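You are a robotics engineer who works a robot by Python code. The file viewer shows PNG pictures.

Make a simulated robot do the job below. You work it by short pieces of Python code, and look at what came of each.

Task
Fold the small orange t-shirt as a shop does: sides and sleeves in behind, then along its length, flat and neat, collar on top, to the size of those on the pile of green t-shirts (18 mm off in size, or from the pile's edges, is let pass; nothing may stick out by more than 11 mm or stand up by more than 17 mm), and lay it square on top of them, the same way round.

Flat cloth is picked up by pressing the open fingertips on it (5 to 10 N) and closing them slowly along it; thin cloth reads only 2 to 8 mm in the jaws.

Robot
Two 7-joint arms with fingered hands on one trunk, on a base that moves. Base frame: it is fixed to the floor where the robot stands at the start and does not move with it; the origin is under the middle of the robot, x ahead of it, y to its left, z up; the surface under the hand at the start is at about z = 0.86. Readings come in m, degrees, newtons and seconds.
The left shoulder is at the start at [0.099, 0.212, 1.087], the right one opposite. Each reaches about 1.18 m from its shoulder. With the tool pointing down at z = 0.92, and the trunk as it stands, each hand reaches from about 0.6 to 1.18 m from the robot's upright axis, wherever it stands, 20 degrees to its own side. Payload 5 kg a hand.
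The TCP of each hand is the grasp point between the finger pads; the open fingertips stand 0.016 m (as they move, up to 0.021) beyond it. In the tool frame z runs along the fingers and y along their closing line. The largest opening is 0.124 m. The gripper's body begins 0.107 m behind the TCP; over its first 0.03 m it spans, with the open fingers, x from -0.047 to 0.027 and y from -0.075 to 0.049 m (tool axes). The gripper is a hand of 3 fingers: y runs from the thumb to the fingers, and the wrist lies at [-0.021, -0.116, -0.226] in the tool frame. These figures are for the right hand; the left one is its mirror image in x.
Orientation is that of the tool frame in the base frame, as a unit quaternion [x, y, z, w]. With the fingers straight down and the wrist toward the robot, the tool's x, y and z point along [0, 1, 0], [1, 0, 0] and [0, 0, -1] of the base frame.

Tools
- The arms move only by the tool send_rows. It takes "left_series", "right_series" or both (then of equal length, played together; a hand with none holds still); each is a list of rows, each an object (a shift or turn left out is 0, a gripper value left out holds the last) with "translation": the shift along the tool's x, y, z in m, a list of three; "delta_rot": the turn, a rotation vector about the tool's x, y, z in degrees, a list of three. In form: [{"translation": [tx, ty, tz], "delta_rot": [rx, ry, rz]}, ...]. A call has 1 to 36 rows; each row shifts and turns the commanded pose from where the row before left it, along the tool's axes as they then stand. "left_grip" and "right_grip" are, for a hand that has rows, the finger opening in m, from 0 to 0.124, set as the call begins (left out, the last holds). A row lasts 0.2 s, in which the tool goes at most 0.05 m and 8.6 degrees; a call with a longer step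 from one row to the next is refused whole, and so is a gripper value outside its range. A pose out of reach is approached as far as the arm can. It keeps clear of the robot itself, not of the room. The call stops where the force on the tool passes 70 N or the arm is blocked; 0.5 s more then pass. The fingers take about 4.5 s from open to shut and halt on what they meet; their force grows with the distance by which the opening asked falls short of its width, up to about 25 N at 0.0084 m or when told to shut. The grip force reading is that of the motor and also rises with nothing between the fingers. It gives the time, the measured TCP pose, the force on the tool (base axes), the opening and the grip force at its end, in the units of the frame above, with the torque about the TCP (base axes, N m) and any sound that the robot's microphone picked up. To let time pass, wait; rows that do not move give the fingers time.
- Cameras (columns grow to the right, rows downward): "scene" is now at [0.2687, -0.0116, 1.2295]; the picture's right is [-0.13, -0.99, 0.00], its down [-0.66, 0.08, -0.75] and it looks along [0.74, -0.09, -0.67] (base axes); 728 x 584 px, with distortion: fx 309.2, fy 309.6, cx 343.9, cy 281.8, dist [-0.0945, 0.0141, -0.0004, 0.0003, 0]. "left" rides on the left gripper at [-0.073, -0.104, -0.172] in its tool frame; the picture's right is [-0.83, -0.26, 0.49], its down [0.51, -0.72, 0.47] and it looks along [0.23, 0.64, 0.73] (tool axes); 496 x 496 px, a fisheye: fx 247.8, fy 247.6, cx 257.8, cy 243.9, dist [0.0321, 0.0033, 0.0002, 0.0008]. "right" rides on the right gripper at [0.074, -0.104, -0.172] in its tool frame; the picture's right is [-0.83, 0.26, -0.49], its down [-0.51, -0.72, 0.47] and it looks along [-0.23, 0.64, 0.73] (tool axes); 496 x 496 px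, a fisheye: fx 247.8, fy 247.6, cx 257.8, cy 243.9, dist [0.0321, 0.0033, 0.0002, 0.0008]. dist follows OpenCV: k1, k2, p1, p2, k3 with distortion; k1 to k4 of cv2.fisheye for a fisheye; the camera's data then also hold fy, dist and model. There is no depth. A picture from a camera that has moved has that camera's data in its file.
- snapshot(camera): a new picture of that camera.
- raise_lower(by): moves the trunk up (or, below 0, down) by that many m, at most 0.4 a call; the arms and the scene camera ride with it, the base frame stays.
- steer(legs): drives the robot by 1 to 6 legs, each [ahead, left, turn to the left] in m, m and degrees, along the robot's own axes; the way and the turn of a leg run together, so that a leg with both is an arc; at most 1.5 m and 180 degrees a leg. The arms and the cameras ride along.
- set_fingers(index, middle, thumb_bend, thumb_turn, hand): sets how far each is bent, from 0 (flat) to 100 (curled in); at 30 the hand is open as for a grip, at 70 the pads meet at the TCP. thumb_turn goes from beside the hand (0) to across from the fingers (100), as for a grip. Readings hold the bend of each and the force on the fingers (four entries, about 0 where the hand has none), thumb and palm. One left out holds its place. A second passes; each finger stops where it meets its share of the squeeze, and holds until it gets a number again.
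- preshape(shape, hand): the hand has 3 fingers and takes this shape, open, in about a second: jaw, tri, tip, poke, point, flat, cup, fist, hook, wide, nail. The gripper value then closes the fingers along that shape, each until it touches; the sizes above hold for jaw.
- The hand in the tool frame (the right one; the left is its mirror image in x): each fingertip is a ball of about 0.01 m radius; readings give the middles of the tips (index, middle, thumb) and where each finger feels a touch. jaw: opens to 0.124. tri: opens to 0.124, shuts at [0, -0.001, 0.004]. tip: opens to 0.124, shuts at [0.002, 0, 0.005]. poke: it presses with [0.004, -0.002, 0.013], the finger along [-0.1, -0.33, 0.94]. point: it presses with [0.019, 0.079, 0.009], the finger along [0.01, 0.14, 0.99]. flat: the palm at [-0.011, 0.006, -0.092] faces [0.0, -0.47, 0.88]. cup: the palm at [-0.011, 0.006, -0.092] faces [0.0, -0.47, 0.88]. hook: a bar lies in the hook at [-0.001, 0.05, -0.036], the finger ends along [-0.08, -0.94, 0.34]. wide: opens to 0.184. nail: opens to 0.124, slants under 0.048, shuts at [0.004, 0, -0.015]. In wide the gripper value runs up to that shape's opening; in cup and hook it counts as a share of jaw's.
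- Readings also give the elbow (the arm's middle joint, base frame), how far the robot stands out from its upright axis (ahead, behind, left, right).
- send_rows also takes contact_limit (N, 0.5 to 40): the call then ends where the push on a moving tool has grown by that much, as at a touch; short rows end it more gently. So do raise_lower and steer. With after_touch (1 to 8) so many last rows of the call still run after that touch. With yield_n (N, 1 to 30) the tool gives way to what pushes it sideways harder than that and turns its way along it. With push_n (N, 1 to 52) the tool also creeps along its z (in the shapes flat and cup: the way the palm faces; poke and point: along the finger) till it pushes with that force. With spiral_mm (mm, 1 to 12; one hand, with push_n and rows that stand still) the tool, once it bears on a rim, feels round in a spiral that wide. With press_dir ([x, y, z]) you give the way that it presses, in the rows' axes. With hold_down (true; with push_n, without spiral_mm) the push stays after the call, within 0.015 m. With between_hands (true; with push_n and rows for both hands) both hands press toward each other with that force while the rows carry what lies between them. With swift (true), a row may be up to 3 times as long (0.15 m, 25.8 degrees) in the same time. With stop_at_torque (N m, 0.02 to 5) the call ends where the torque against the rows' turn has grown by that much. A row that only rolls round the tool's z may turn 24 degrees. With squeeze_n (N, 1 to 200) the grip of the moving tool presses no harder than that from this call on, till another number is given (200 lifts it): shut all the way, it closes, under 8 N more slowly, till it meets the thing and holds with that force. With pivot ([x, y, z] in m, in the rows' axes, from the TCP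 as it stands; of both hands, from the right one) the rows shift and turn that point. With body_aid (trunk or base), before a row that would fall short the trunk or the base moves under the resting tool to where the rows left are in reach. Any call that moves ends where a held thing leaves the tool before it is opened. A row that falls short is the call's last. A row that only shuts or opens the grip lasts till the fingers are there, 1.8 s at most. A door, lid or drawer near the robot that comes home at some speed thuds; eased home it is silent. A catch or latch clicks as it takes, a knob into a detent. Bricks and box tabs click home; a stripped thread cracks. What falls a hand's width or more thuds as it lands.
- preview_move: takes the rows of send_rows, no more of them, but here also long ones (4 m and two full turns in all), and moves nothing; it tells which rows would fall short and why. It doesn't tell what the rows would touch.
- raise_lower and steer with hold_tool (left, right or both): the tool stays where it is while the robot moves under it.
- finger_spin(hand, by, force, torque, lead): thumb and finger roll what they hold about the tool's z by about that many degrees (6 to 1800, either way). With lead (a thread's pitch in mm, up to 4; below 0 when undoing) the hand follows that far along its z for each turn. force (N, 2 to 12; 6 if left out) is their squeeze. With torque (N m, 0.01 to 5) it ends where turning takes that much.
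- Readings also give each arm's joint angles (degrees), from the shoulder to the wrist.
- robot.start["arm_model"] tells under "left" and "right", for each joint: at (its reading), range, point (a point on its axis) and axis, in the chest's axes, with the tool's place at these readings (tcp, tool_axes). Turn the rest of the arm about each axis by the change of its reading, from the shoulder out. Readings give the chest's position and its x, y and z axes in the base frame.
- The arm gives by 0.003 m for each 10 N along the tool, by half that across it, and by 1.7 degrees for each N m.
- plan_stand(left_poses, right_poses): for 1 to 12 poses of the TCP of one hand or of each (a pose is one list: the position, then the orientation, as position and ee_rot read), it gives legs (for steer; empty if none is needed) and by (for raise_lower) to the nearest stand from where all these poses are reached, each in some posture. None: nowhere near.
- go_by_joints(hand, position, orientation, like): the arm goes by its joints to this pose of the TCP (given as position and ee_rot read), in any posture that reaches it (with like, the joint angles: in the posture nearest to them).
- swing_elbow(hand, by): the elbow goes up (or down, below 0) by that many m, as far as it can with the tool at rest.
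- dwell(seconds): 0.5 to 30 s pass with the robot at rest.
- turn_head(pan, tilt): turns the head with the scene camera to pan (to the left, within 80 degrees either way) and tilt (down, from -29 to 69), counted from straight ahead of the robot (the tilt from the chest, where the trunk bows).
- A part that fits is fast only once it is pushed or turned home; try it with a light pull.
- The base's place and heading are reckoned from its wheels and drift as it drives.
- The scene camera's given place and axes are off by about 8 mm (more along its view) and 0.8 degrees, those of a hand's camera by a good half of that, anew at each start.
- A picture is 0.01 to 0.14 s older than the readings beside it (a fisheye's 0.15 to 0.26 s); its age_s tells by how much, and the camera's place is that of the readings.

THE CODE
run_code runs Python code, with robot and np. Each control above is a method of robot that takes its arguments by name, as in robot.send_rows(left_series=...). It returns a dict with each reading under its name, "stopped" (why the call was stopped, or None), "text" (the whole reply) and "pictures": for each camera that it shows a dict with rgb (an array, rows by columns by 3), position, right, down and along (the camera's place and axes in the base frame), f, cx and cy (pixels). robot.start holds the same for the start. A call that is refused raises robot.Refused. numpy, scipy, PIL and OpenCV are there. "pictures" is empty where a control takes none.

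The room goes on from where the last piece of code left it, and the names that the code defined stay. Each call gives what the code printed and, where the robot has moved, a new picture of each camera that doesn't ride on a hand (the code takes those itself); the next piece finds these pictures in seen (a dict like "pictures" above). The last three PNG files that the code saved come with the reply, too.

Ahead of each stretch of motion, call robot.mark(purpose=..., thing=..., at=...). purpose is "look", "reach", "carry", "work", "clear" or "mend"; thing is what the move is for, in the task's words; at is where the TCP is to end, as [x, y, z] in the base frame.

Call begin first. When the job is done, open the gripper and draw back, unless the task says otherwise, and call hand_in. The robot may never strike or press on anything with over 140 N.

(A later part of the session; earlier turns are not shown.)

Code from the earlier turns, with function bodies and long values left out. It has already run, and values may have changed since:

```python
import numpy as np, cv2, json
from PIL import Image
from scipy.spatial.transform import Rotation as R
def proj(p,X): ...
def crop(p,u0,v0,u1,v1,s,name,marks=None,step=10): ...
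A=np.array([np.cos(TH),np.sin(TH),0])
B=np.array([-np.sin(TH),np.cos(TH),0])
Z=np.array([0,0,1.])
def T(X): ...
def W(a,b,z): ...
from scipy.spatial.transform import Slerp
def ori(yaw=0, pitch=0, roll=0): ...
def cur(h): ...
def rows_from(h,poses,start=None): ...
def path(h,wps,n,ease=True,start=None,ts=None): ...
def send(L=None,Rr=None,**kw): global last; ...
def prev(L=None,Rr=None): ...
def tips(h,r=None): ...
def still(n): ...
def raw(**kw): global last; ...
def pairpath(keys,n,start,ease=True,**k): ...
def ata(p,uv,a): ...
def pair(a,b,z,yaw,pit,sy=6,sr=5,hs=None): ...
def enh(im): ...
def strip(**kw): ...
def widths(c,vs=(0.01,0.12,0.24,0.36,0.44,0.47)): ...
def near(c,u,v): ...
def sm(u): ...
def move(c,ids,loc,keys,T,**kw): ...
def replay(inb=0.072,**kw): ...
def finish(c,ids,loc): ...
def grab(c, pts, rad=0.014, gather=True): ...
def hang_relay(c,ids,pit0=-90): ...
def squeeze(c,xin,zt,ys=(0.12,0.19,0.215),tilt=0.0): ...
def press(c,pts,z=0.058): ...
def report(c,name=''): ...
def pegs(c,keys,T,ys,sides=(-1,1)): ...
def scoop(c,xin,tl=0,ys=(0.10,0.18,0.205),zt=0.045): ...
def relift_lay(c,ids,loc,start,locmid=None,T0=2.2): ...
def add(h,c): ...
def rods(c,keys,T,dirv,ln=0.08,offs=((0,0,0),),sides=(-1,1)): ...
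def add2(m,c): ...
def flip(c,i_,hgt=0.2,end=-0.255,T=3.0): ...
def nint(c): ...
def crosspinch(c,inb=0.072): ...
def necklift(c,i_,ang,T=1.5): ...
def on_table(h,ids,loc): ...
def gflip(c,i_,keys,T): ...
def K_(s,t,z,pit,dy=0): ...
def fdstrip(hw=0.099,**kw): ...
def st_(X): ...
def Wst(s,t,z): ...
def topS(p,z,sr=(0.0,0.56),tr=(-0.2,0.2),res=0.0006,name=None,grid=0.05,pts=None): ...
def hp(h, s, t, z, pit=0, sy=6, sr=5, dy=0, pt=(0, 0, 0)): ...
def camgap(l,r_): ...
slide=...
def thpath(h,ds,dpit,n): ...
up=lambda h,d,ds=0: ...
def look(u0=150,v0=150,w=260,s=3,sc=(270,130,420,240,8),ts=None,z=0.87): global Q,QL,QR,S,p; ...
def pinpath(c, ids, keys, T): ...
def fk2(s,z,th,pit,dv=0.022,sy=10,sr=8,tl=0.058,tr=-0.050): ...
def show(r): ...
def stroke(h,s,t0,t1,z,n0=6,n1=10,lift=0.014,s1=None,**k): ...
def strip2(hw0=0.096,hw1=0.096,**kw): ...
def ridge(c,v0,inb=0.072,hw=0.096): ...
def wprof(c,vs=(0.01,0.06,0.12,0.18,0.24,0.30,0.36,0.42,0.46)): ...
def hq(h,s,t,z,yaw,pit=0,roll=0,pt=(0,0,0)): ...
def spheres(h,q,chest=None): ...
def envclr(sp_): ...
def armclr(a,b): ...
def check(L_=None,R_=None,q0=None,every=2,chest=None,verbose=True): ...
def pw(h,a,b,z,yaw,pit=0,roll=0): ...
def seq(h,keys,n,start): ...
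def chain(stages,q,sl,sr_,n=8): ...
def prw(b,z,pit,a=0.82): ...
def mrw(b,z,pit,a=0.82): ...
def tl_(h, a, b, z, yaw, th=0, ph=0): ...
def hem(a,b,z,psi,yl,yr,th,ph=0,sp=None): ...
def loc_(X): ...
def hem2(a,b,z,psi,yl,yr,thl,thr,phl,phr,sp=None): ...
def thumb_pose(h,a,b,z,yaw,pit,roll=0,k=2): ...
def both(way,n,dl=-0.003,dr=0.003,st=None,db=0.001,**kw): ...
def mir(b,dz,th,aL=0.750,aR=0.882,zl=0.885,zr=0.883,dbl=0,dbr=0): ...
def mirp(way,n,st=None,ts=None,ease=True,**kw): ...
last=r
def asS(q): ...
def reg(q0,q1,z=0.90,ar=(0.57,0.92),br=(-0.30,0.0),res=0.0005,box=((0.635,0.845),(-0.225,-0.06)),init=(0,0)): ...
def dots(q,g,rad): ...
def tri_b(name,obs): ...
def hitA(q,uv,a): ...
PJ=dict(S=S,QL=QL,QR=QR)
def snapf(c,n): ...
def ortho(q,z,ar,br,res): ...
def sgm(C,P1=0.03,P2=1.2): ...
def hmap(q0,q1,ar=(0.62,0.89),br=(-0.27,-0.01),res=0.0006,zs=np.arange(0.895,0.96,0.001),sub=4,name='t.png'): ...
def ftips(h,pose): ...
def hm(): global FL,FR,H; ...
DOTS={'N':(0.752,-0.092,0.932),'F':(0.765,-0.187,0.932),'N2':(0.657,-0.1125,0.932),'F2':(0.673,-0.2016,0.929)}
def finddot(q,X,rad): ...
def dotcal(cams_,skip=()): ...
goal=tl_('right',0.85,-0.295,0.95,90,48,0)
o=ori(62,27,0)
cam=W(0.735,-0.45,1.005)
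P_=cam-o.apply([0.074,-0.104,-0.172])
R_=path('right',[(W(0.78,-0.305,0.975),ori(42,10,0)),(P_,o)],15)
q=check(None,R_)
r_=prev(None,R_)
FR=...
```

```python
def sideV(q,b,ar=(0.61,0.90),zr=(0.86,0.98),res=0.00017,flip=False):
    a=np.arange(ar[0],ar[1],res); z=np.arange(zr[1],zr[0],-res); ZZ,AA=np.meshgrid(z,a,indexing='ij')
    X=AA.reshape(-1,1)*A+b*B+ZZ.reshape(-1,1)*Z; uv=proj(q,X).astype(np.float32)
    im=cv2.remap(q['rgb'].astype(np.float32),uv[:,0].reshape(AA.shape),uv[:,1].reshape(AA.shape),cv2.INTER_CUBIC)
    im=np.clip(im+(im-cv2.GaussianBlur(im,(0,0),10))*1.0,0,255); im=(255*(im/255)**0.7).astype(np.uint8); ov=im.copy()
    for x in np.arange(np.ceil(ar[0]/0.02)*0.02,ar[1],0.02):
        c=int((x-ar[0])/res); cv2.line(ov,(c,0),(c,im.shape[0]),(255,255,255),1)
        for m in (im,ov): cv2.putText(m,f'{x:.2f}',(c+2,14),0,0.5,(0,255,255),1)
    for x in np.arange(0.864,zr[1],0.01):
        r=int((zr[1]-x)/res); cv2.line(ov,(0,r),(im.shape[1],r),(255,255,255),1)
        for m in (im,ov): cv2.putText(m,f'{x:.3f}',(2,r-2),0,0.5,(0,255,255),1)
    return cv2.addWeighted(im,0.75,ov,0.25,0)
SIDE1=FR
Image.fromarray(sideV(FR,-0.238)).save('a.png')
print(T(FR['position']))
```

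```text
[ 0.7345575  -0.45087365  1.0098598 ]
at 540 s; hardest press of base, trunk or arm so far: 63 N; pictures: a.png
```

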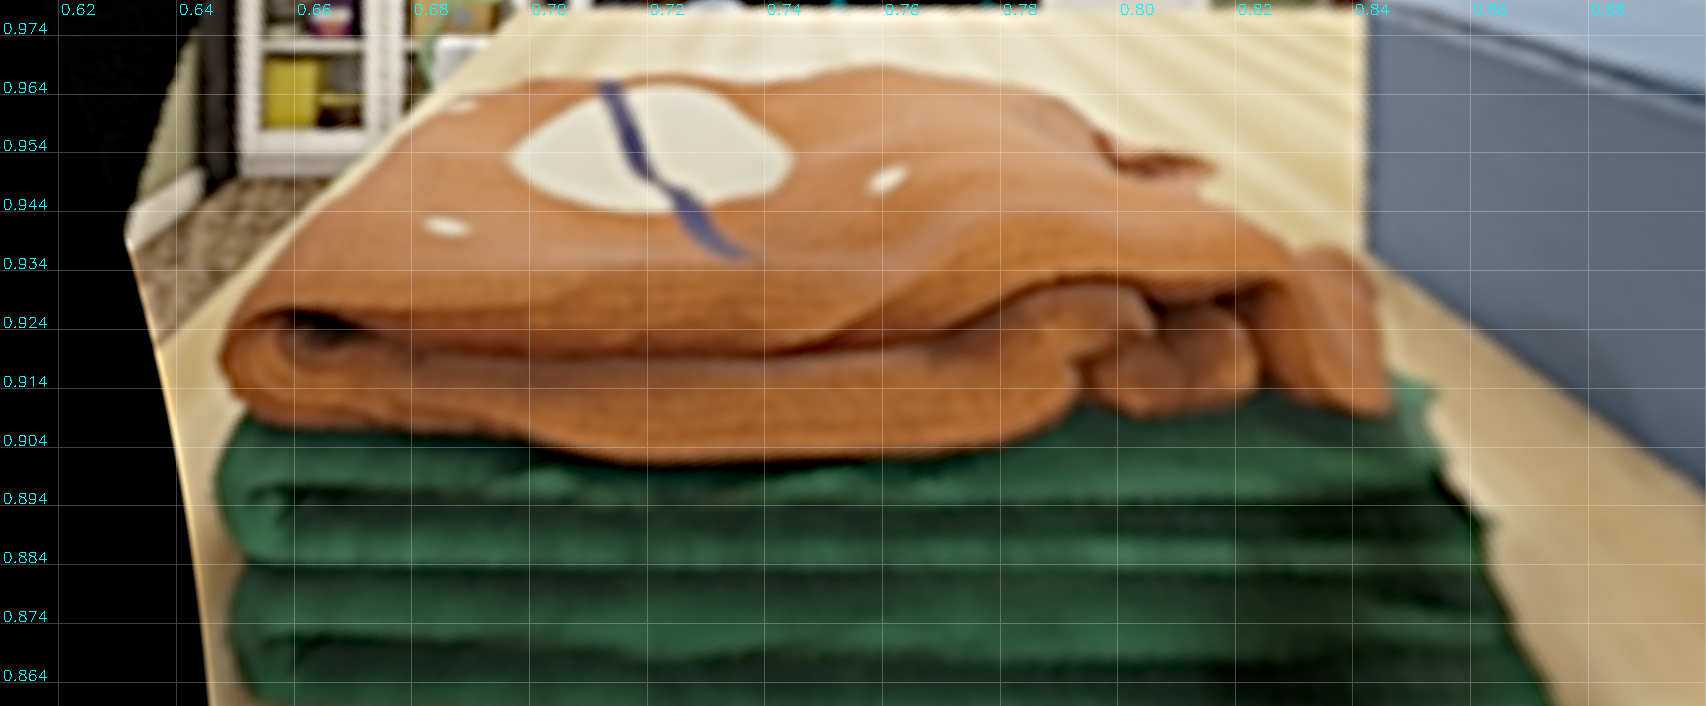

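```python
KP=dict(sy=7,sr=7,hs=0.064)
g1=pair(0.80,-0.139,0.975,1.5,0,**KP); g2=pair(0.80,-0.139,0.932,1.5,0,**KP)
R_=path('right',[(W(0.85,-0.305,0.96),ori(48,17,0)),(W(0.81,-0.235,0.982),ori(20,4,5)),g1[1]],17)
L_=path('left',[g1[0]],12); L_=L_+[L_[-1]]*5
print(max(np.linalg.norm(r['delta_rot']) for r in rows_from('right',R_)),min(camgap(l,r_) for l,r_ in zip(L_,R_)))
q=check(L_,R_,every=1); r_=prev(L_,R_)
if 'every row is in reach' in r_['text']:
    robot.mark(purpose='mend',thing='rucked hem of the orange t-shirt',at=[float(v) for v in g2[0][0]])
    send(L_,R_,left_grip=0.056,right_grip=0.056)
    look(0,60,436,2,sc=(450,180,680,360,6))
    FL,FR,FS=snapf('left',10),snapf('right',10),snapf('scene',10)
    dotcal(dict(S=FS,L=FL,R=FR)); H=hmap(FL,FR)
```

```text
4.736807018984267 0.05048616405141558
check {'arm': (0.007, 'cam-cam', 16), 'left': (0.123, 'thumb-pile', 12), 'right': (0.096, 'hand-box', 0)} ikerr 0.0 q [138.0, -1.0, -90.0, 85.0, 72.0, -67.0, 67.0] [130.0, 88.0, -80.0, 117.0, 76.0, -71.0, 46.0]
every row is in reach
left fingertips at the last pose, as now bent (base frame): [[0.753, -0.404, 0.975], [0.764, -0.382, 0.972], [0.662, -0.346, 0.975]]
right fingertips at the last pose, as now bent (base frame): [[0.719, -0.496, 0.967], [0.713, -0.519, 0.965], [0.614, -0.478, 0.968]]
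t 544.0 stopped None
left T [ 0.7977 -0.0749  0.9784] z [-0.01 -0.12 -0.99] y [ 1.   -0.09  0.  ] F [0.1 0.3 0. ] gap 0.0557 gf 0.1 ff [0.0, 0.1, 0.0, 0.0, 0.0, 0.1]
right T [ 0.8016 -0.2037  0.9713] z [-0.02  0.12 -0.99] y [ 0.99  0.15 -0.  ] F [ 0.4  0.5 -0.4] gap 0.056 gf 0.0 ff [0.0, 0.0, 0.0, 0.0, 0.0, 0.0]
  elbows [0.462 0.366 1.187] [ 0.398 -0.581  1.092] j [139.0, -1.0, -90.0, 85.0, 72.0, -67.0, 67.0] [125.0, 88.0, -75.0, 117.0, 76.0, -71.0, 46.0]
N [ 0.75   -0.0915  0.9368] h 32.8 {'S': [0.5, 0.1], 'L': [-2.2, 0.7], 'R': [0.9, 1.0]}
F [ 0.7635 -0.1858  0.9349] h 30.9 {'S': [0.4, -0.2], 'L': [-1.6, 0.8], 'R': [0.7, 0.8]}
N2 [ 0.6569 -0.1123  0.9328] h 28.8 {'S': [0.5, -0.1], 'L': [-2.1, 0.9], 'R': [1.1, 1.0]}
F2 [ 0.6735 -0.2017  0.9295] h 25.5 {'S': [0.4, -0.2], 'L': [-1.6, 0.9], 'R': [0.9, 0.7]}
{'S': array([-0.48,  0.09]), 'L': array([ 1.87, -0.83]), 'R': array([-0.88, -0.88])}
at 544 s; hardest press of base, trunk or arm so far: 63 N; pictures: scene, a.png, s.png, t.png
```

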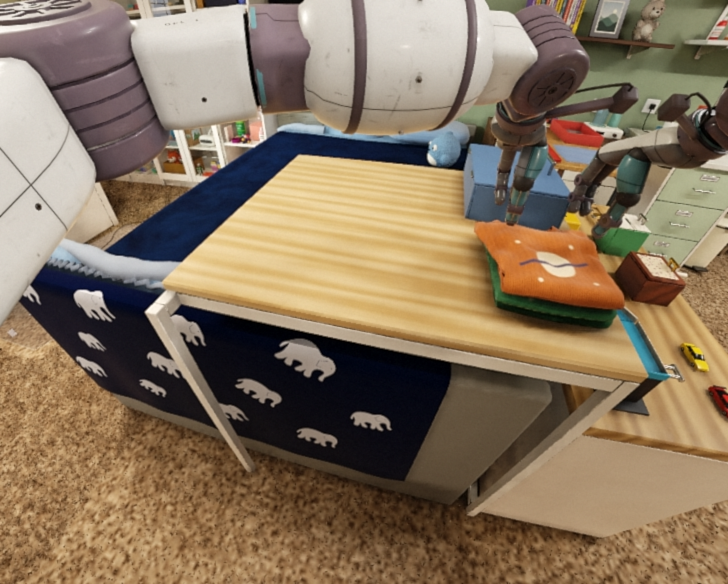

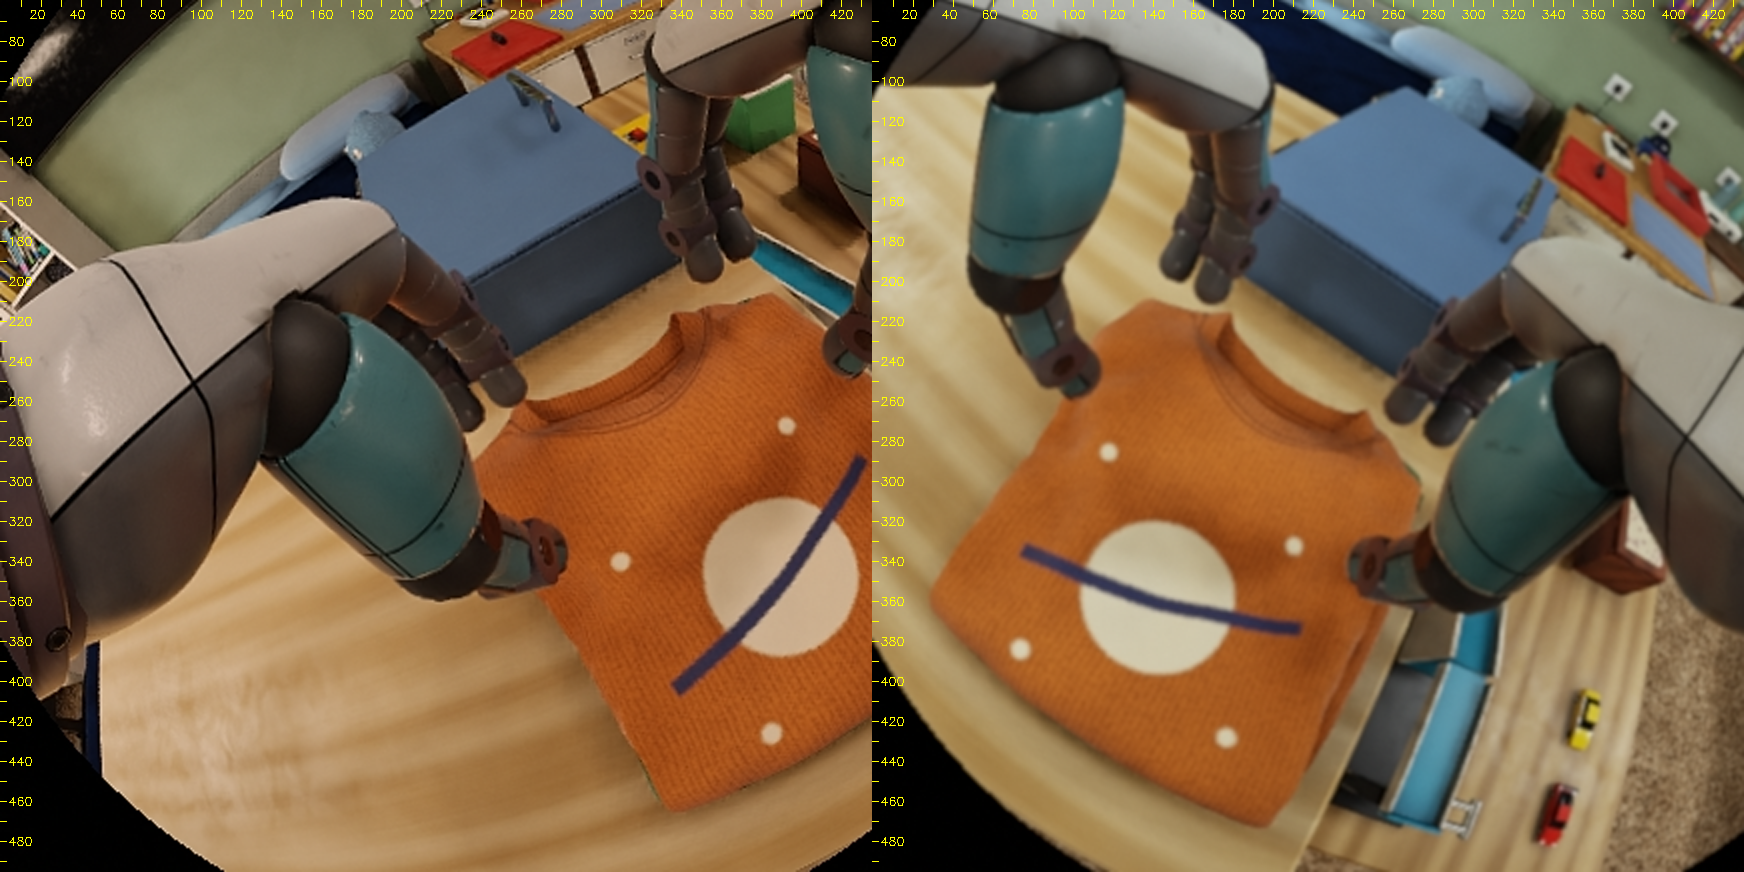

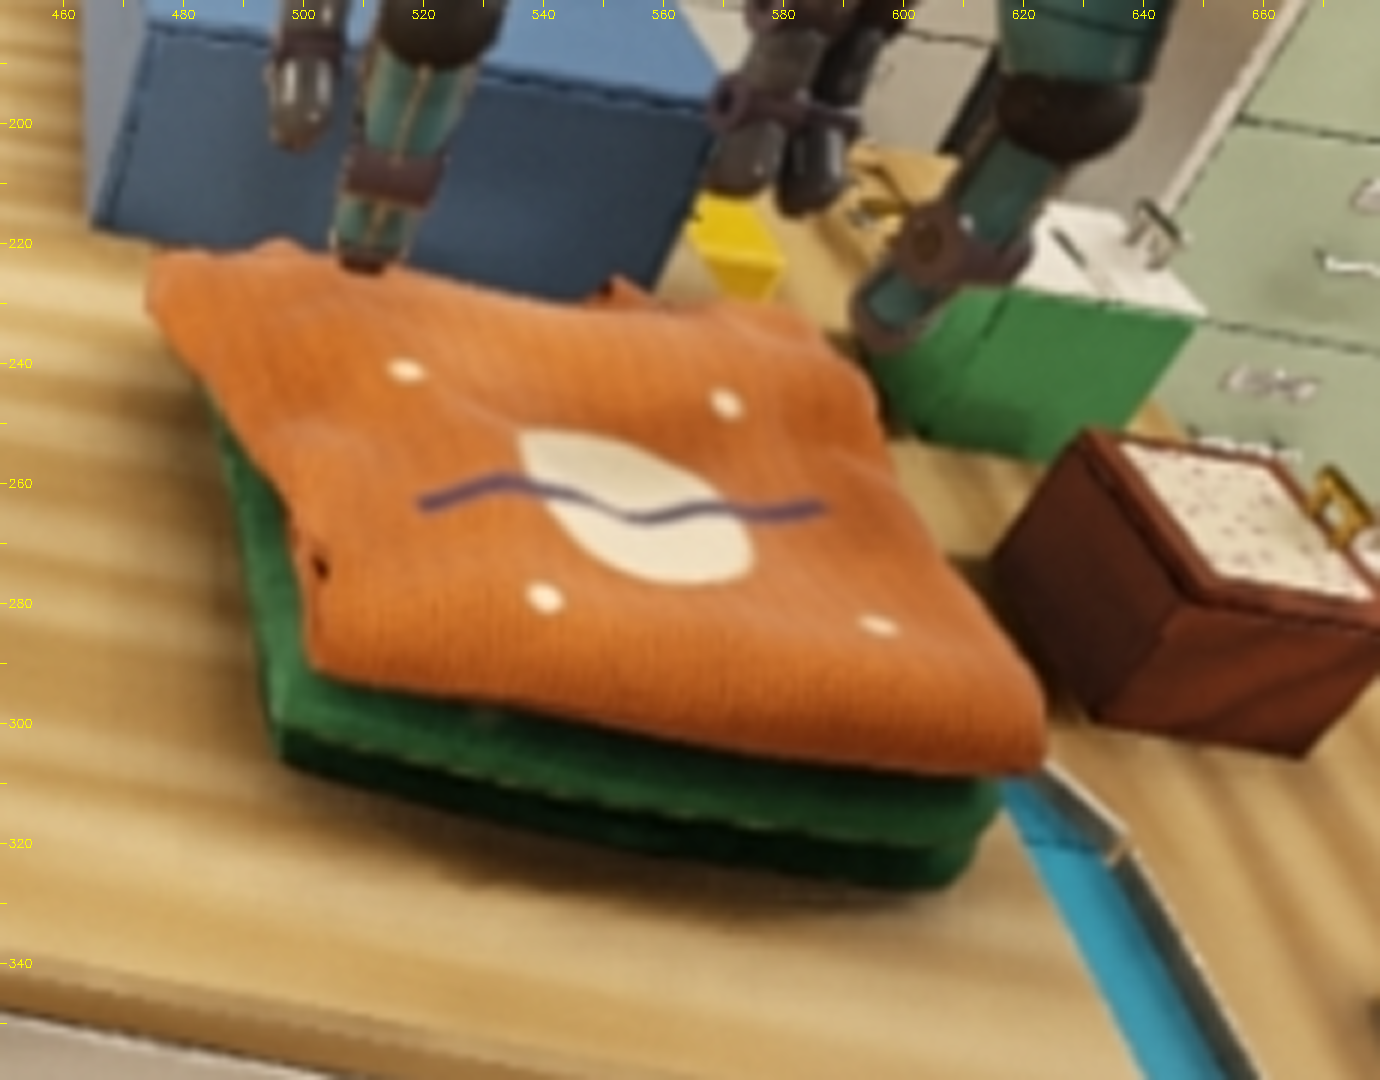

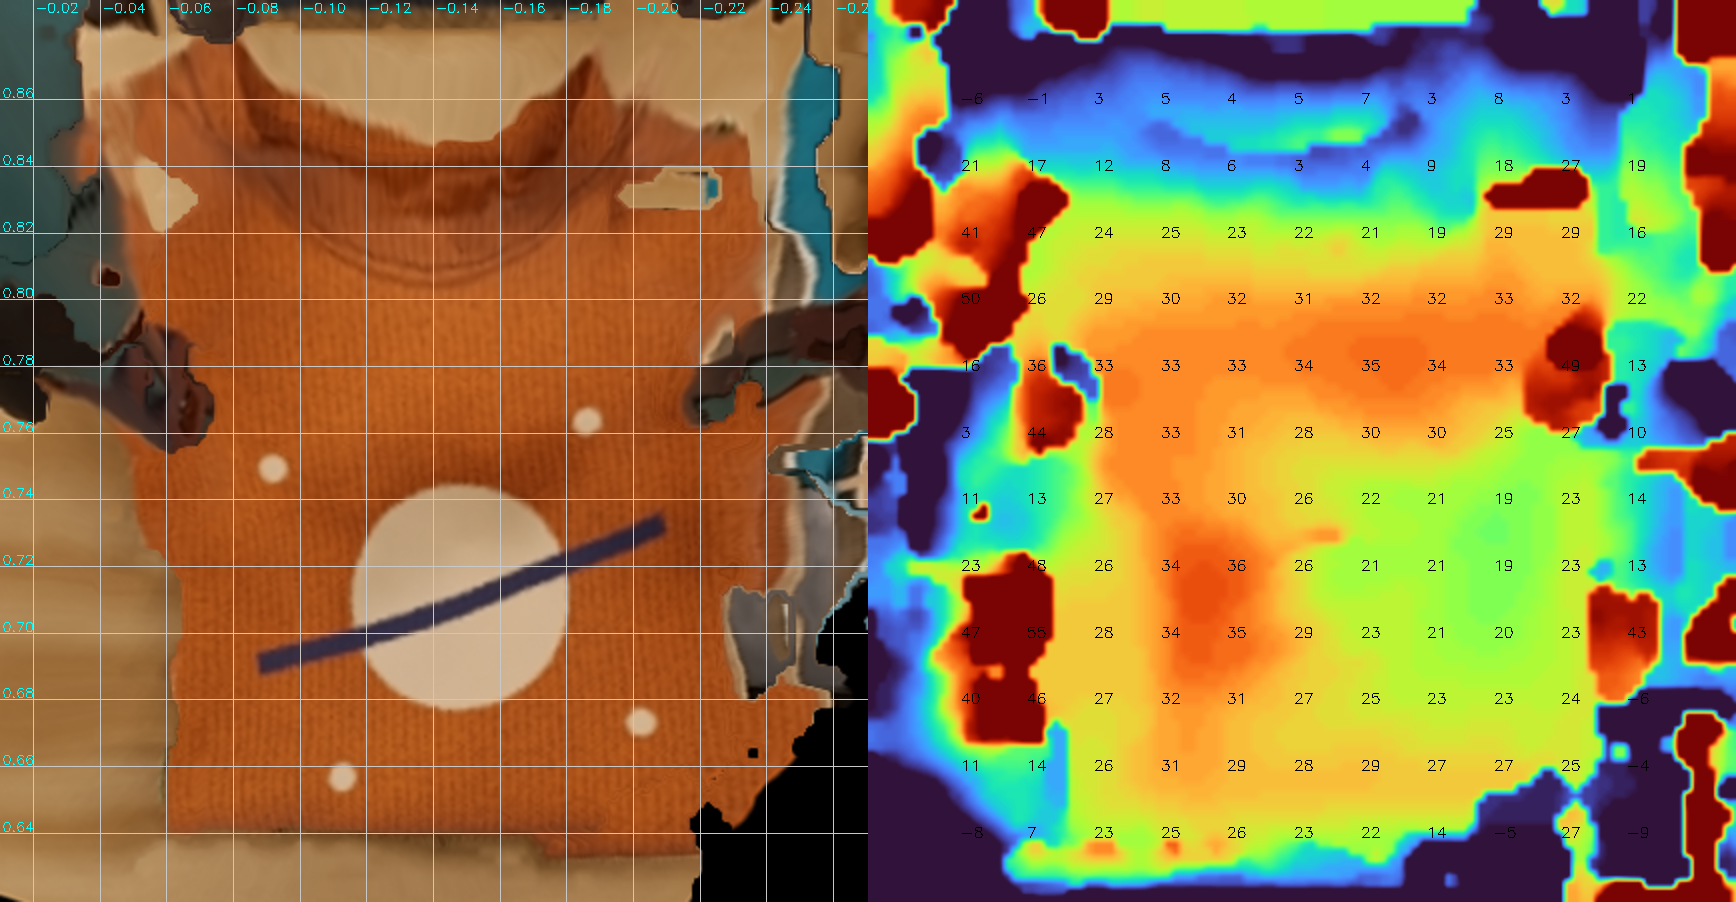

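```python
PL=dict(S=FS,QL=FL,QR=FR)
g2=pair(0.799,-0.139,0.931,1.5,0,**KP)
send(path('left',[g2[0]],7),path('right',[g2[1]],7))
raw(left_series=still(7),right_series=still(7),push_n=5)
for h in ('left','right'): print(np.array([T(x) for x in tips(h)]).round(4))
raw(left_series=slide('left',0.008*A,9)+still(5),right_series=slide('right',0.008*A,9)+still(5),left_grip=0.0,right_grip=0.0,push_n=4)
for h in ('left','right'): print(np.array([T(x) for x in tips(h)]).round(4))
look(0,60,436,2,sc=(450,180,680,360,6))
```

```text
t 546.5 stopped None
left T [ 0.7975 -0.0749  0.9349] z [-0.01 -0.12 -0.99] y [ 1.  -0.1  0. ] F [0.3 0.2 0. ] gap 0.0557 gf 0.1 ff [0.0, 0.1, 0.1, 0.0, 0.0, 0.0]
right T [ 0.8011 -0.2025  0.9276] z [-0.02  0.12 -0.99] y [ 0.99  0.15 -0.  ] F [ 0.4  0.4 -0.2] gap 0.056 gf 0.1 ff [0.0, 0.0, 0.0, 0.1, 0.1, 0.1]
  elbows [0.465 0.369 1.165] [ 0.391 -0.586  1.089] j [136.0, -1.0, -92.0, 86.0, 69.0, -65.0, 69.0] [121.0, 89.0, -77.0, 118.0, 72.0, -67.0, 48.0]
t 548.5 stopped None
left T [ 0.7966 -0.0759  0.9259] z [-0.01 -0.12 -0.99] y [ 1.  -0.1  0. ] F [ 0.8 -0.   2.7] gap 0.0554 gf 0.0 ff [0.0, 0.0, 0.0, 0.0, 0.1, 0.0]
right T [ 0.8003 -0.2012  0.9213] z [-0.02  0.12 -0.99] y [ 0.99  0.15 -0.  ] F [1.  0.4 4.4] gap 0.055 gf 0.1 ff [0.0, 0.0, 0.0, 0.1, 0.0, 0.1]
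  elbows [0.466 0.369 1.159] [ 0.392 -0.585  1.088] j [136.0, -1.0, -93.0, 86.0, 68.0, -65.0, 69.0] [121.0, 89.0, -77.0, 118.0, 72.0, -66.0, 48.0]
[[ 0.8335 -0.0885  0.9211]
 [ 0.8358 -0.0652  0.9186]
 [ 0.7576 -0.0723  0.9213]]
[[ 0.8369 -0.1875  0.9174]
 [ 0.8396 -0.2109  0.9143]
 [ 0.7624 -0.2062  0.9171]]
t 553.9 stopped None
left T [ 0.8036 -0.0762  0.9265] z [-0.01 -0.12 -0.99] y [ 0.99 -0.1   0.  ] F [-2.4 -1.1  4.3] gap 0.0 gf 25.1 ff [0.1, 0.1, 0.0, 0.0, 0.1, 0.1]
right T [ 0.8073 -0.2001  0.9229] z [-0.02  0.12 -0.99] y [ 0.99  0.15 -0.  ] F [-2.9  2.   4.3] gap 0.0006 gf 24.7 ff [0.1, 0.1, 0.0, 0.1, 0.0, 0.0]
  elbows [0.468 0.365 1.156] [ 0.398 -0.582  1.087] j [135.0, -2.0, -93.0, 84.0, 69.0, -65.0, 68.0] [120.0, 88.0, -76.0, 117.0, 72.0, -66.0, 48.0]
[[ 0.8076 -0.0866  0.9213]
 [ 0.8066 -0.0621  0.9195]
 [ 0.778  -0.0752  0.9232]]
[[ 0.8069 -0.1924  0.9199]
 [ 0.8095 -0.2138  0.9158]
 [ 0.7797 -0.2019  0.9187]]
at 556 s; hardest press of base, trunk or arm so far: 63 N; pictures: scene, a.png, s.png
```

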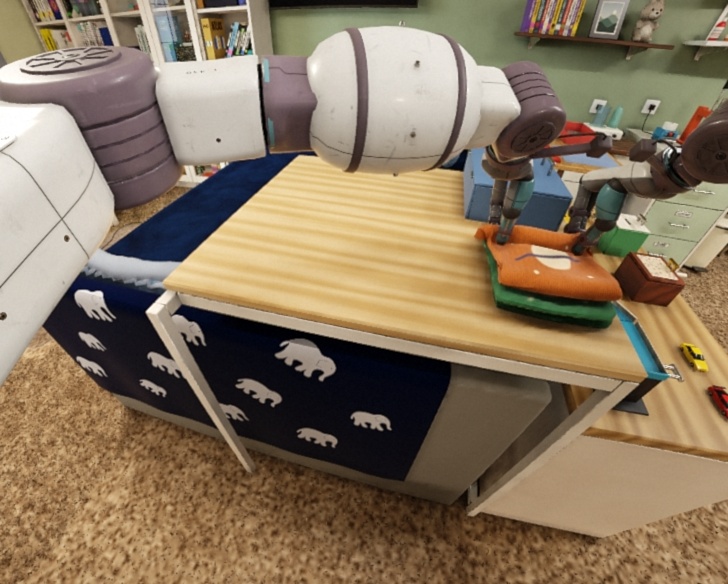

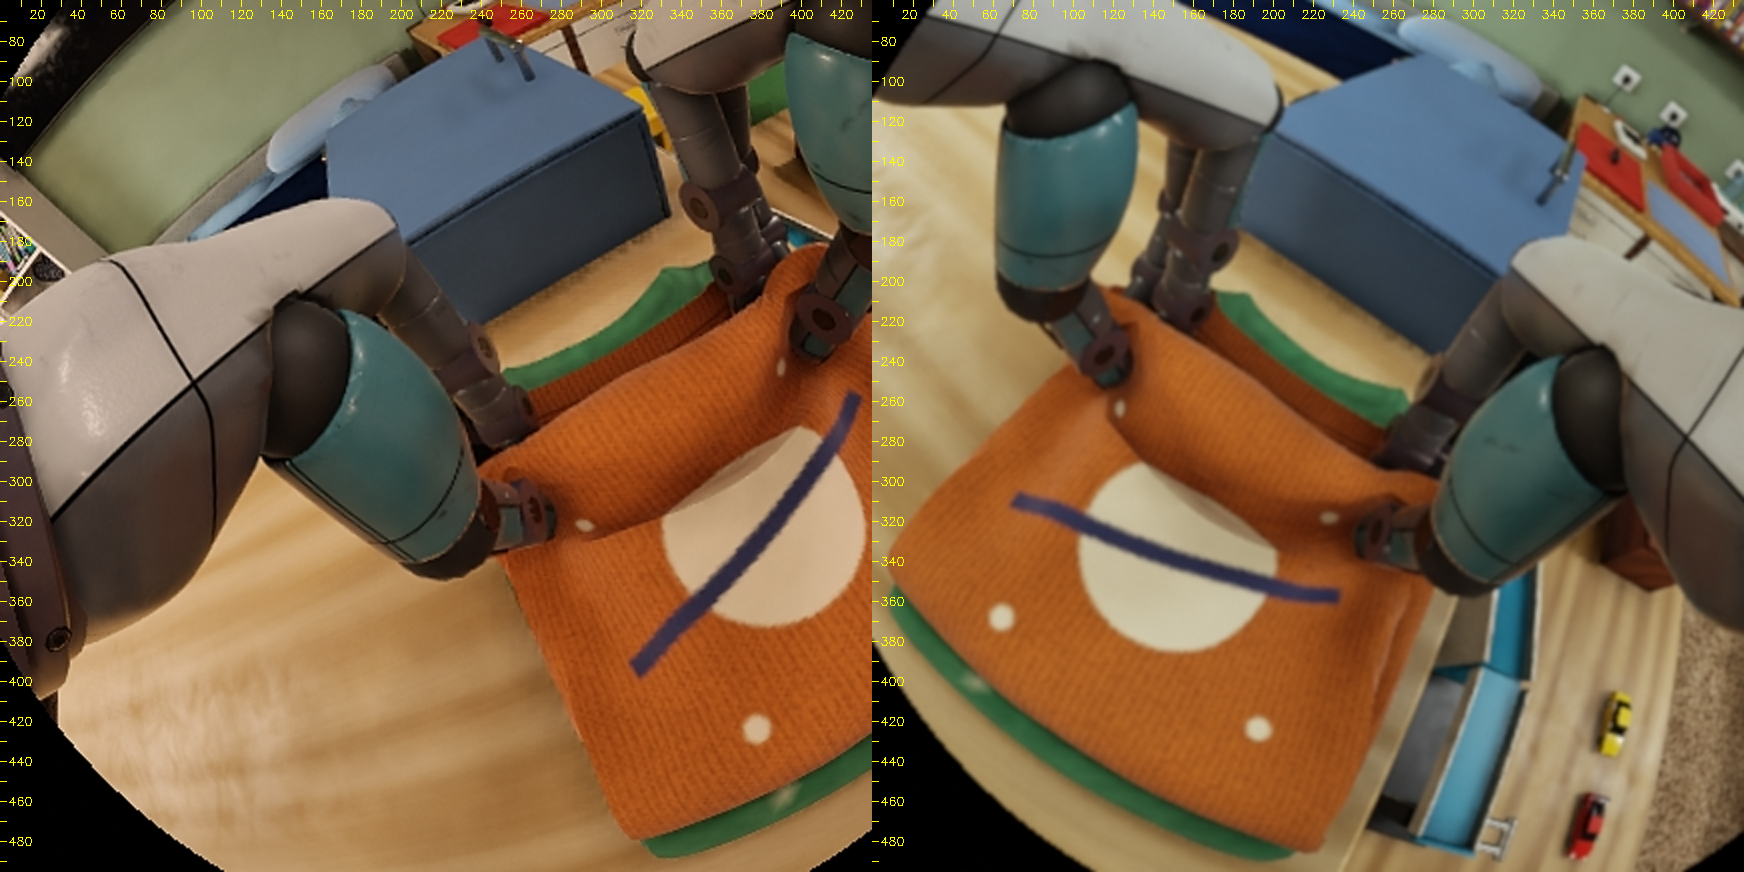

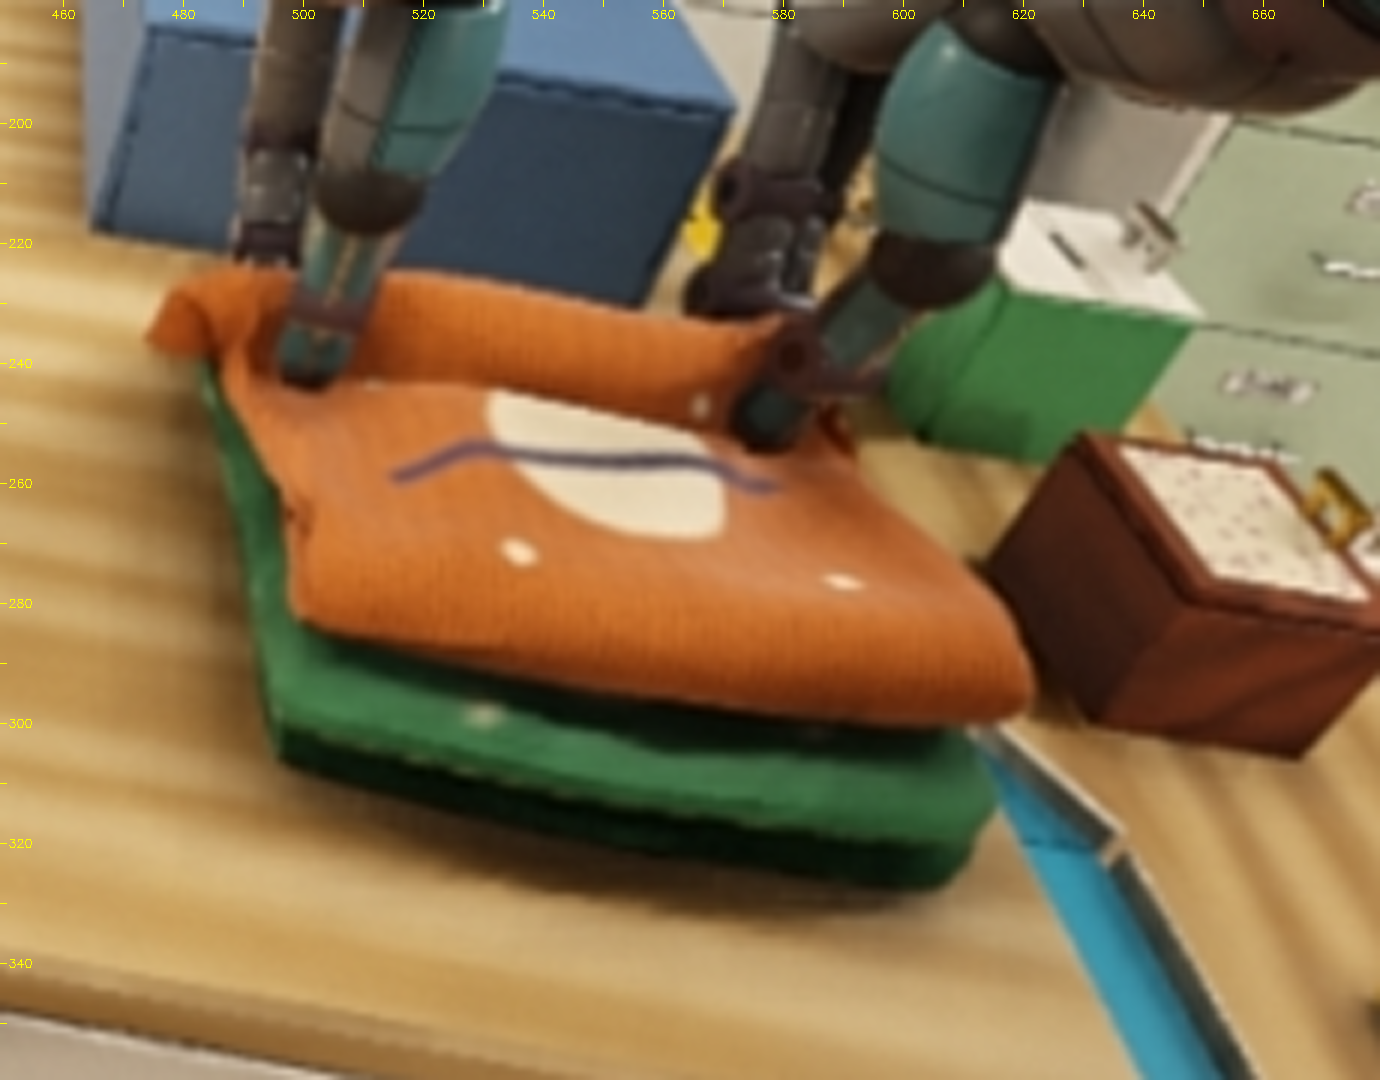

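```python
KP=dict(sy=7,sr=7,hs=0.063)
st=(0.8055,-0.138,0.9247,1.5,0)
L_,R_=pairpath([(0.807,-0.138,0.955,1.5,4),(0.828,-0.138,0.970,1.5,10)],10,st,**KP)
send(L_,R_)
look(0,60,436,2,sc=(450,180,680,360,6))
FL,FR,FS=snapf('left',4),snapf('right',4),snapf('scene',4)
DOTS['N2']=(0.70,-0.112,0.935);DOTS['F2']=(0.715,-0.2,0.935)
dotcal(dict(S=FS,L=FL,R=FR))
```

```text
t 558.8 stopped None
left T [ 0.8278 -0.0751  0.9707] z [ 0.15 -0.11 -0.98] y [ 0.98 -0.09  0.16] F [ 0.2 -0.9 -0.5] gap 0.0 gf 24.9 ff [0.1, 0.0, 0.1, 0.1, 0.0, 0.1]
right T [ 0.8311 -0.2019  0.964 ] z [ 0.16  0.13 -0.98] y [0.97 0.14 0.18] F [ 0.2  2.1 -0.6] gap 0.0003 gf 25.3 ff [0.0, 0.0, 0.0, 0.0, 0.0, 0.1]
  elbows [0.463 0.367 1.179] [ 0.388 -0.587  1.089] j [138.0, -1.0, -93.0, 86.0, 61.0, -63.0, 72.0] [121.0, 90.0, -74.0, 119.0, 65.0, -62.0, 50.0]
N missing
F missing
N2 [ 0.7084 -0.1094  0.9327] h 28.7 {'S': [0.7, 0.1], 'L': [-2.2, 1.7], 'R': [1.5, 0.2]}
F2 [ 0.7248 -0.1987  0.9272] h 23.2 {'S': [0.7, -0.1], 'L': [-1.3, 2.0], 'R': [1.3, -0.2]}
{'S': array([-0.66, -0.02]), 'L': array([ 1.73, -1.85]), 'R': array([-1.36,  0.01])}
at 559 s; hardest press of base, trunk or arm so far: 63 N; pictures: scene, a.png, s.png
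```

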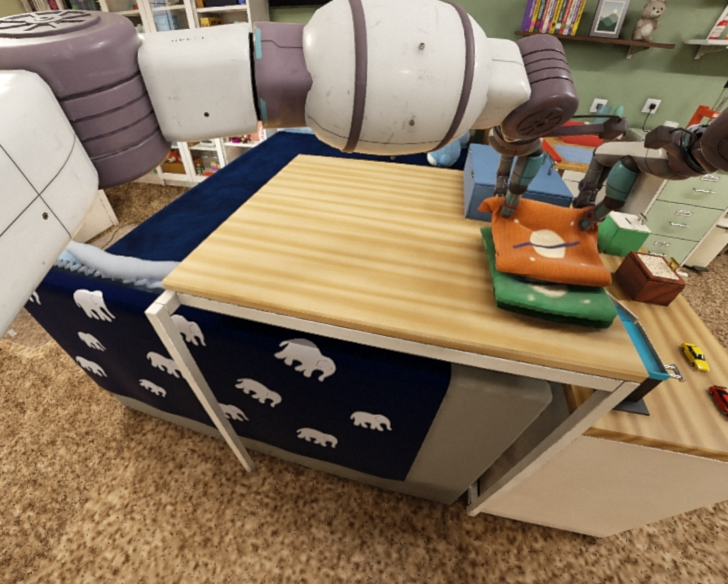

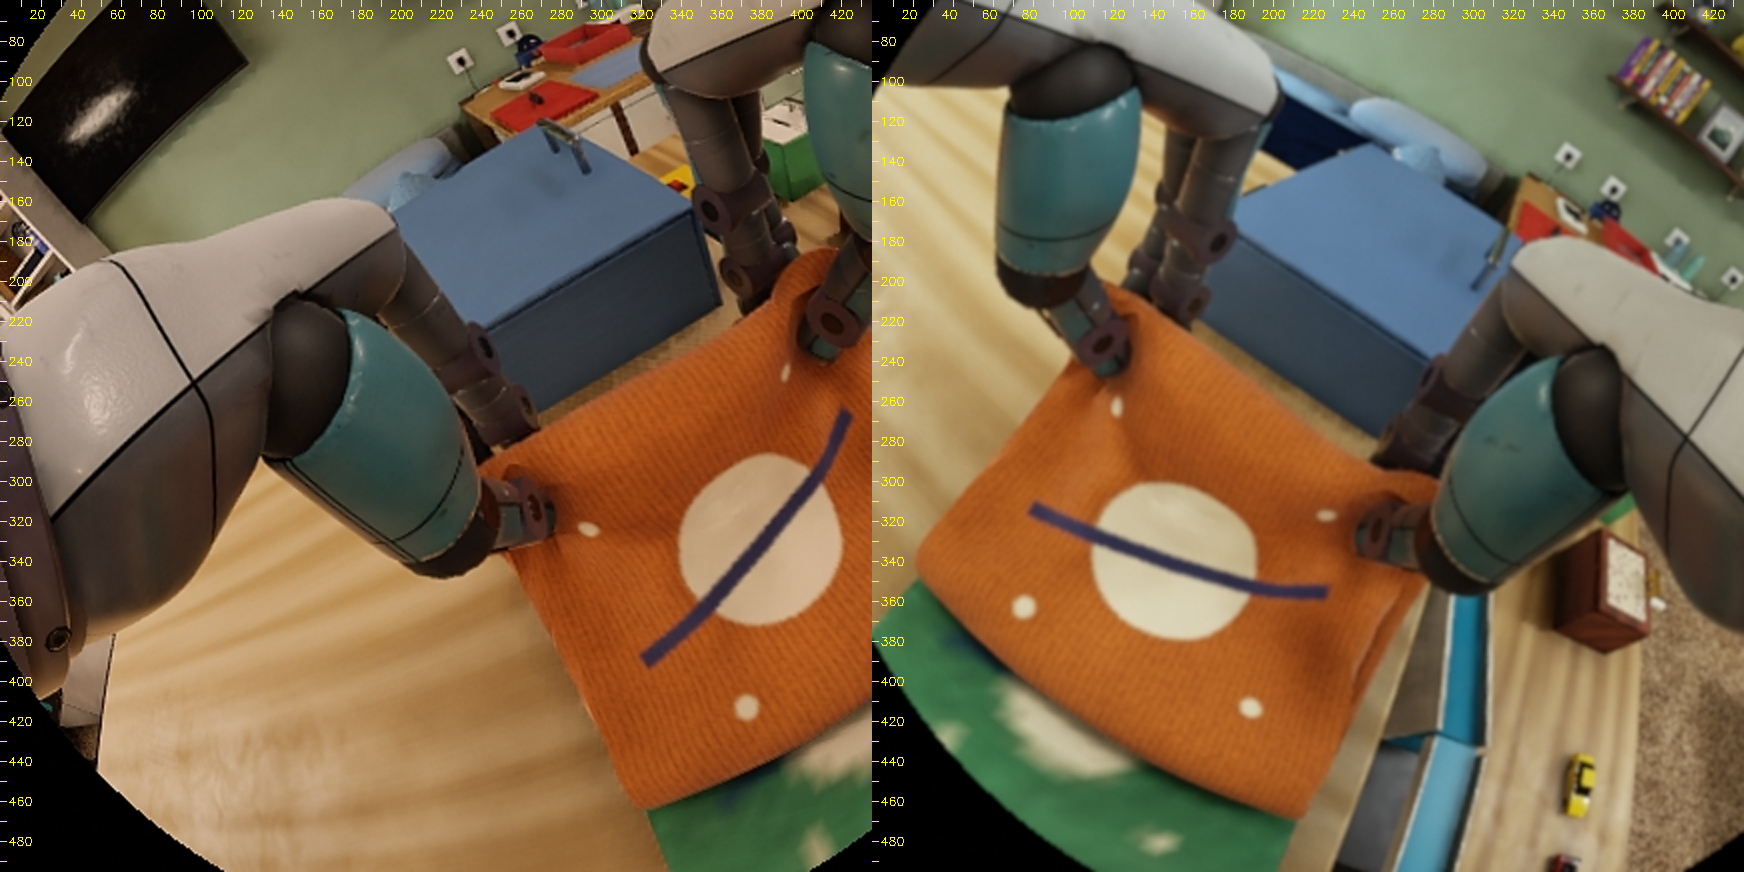

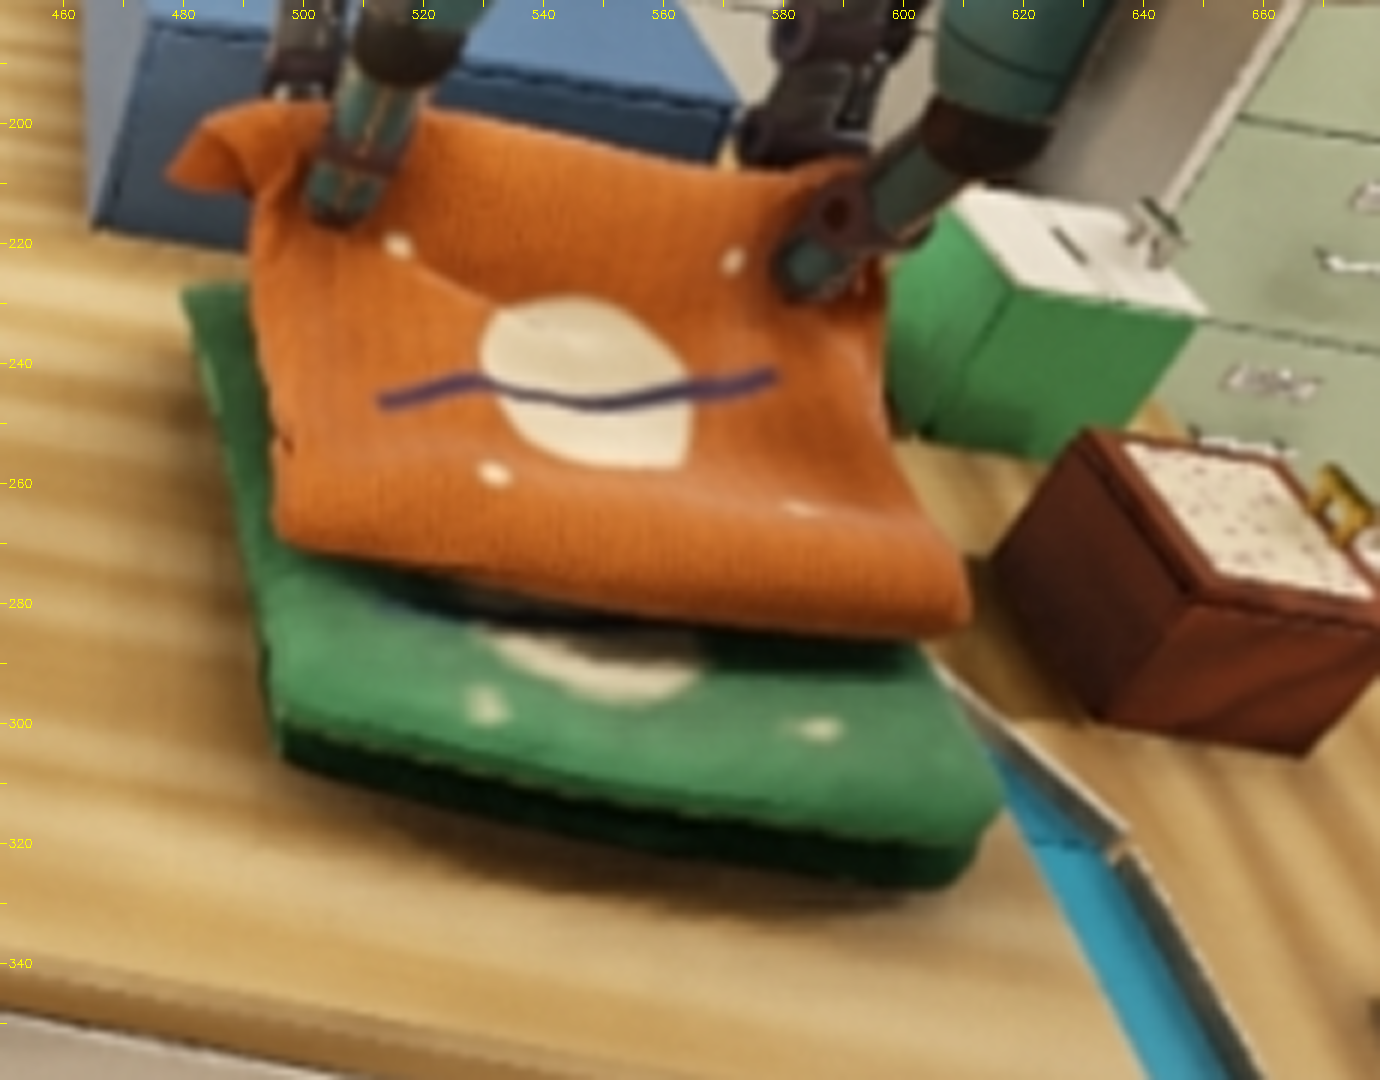

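```python
st=(0.8295,-0.1385,0.9675,1.5,10)
L_,R_=pairpath([(0.862,-0.138,0.966,1.5,13),(0.882,-0.138,0.95,1.5,15)],10,st,**KP)
check(L_,R_)
send(L_,R_)
raw(left_series=still(8),right_series=still(8),left_grip=0.042,right_grip=0.042)
for h in ('left','right'): print(np.array([T(x) for x in tips(h)]).round(4))
look(0,60,436,2,sc=(450,170,680,350,6))
```

```text
check {'arm': (0.005, 'cam-cam', 0), 'left': (0.085, 'thumb-pile', 9), 'right': (0.076, 'hand-handle', 9)} ikerr 0.0 q [136.0, -3.0, -95.0, 80.0, 54.0, -57.0, 72.0] [119.0, 87.0, -76.0, 114.0, 58.0, -55.0, 51.0]
t 561.6 stopped None
left T [ 0.8804 -0.0757  0.9525] z [ 0.25 -0.12 -0.96] y [ 0.96 -0.1   0.26] F [ 0.4 -0.6 -0.4] gap 0.0 gf 25.4 ff [0.0, 0.1, 0.0, 0.0, 0.0, 0.1]
right T [ 0.8842 -0.2011  0.9474] z [ 0.24  0.13 -0.96] y [0.95 0.15 0.26] F [-0.1  1.3 -0.5] gap 0.0003 gf 25.0 ff [0.0, 0.1, 0.2, 0.0, 0.0, 0.0]
  elbows [0.473 0.354 1.138] [ 0.408 -0.576  1.084] j [133.0, -3.0, -91.0, 81.0, 52.0, -59.0, 70.0] [118.0, 87.0, -75.0, 114.0, 59.0, -55.0, 50.0]
t 564.1 stopped None
left T [ 0.8806 -0.0753  0.9532] z [ 0.25 -0.12 -0.96] y [ 0.96 -0.1   0.26] F [ 0.4  0.3 -0.7] gap 0.0435 gf 0.0 ff [0.0, 0.1, 0.0, 0.1, 0.1, 0.1]
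right T [ 0.8841 -0.2011  0.9476] z [ 0.24  0.13 -0.96] y [0.95 0.15 0.26] F [ 0.1  0.7 -0.1] gap 0.0438 gf 0.0 ff [0.0, 0.0, 0.0, 0.0, 0.0, 0.1]
  elbows [0.473 0.355 1.138] [ 0.408 -0.576  1.084] j [133.0, -3.0, -91.0, 81.0, 52.0, -59.0, 70.0] [118.0, 87.0, -75.0, 114.0, 59.0, -55.0, 50.0]
[[ 0.9106 -0.0878  0.9571]
 [ 0.9134 -0.0628  0.9546]
 [ 0.851  -0.0726  0.9411]]
[[ 0.9135 -0.1879  0.9508]
 [ 0.9178 -0.2104  0.9496]
 [ 0.8539 -0.2055  0.9368]]
at 567 s; hardest press of base, trunk or arm so far: 63 N; pictures: scene, a.png, s.png
```

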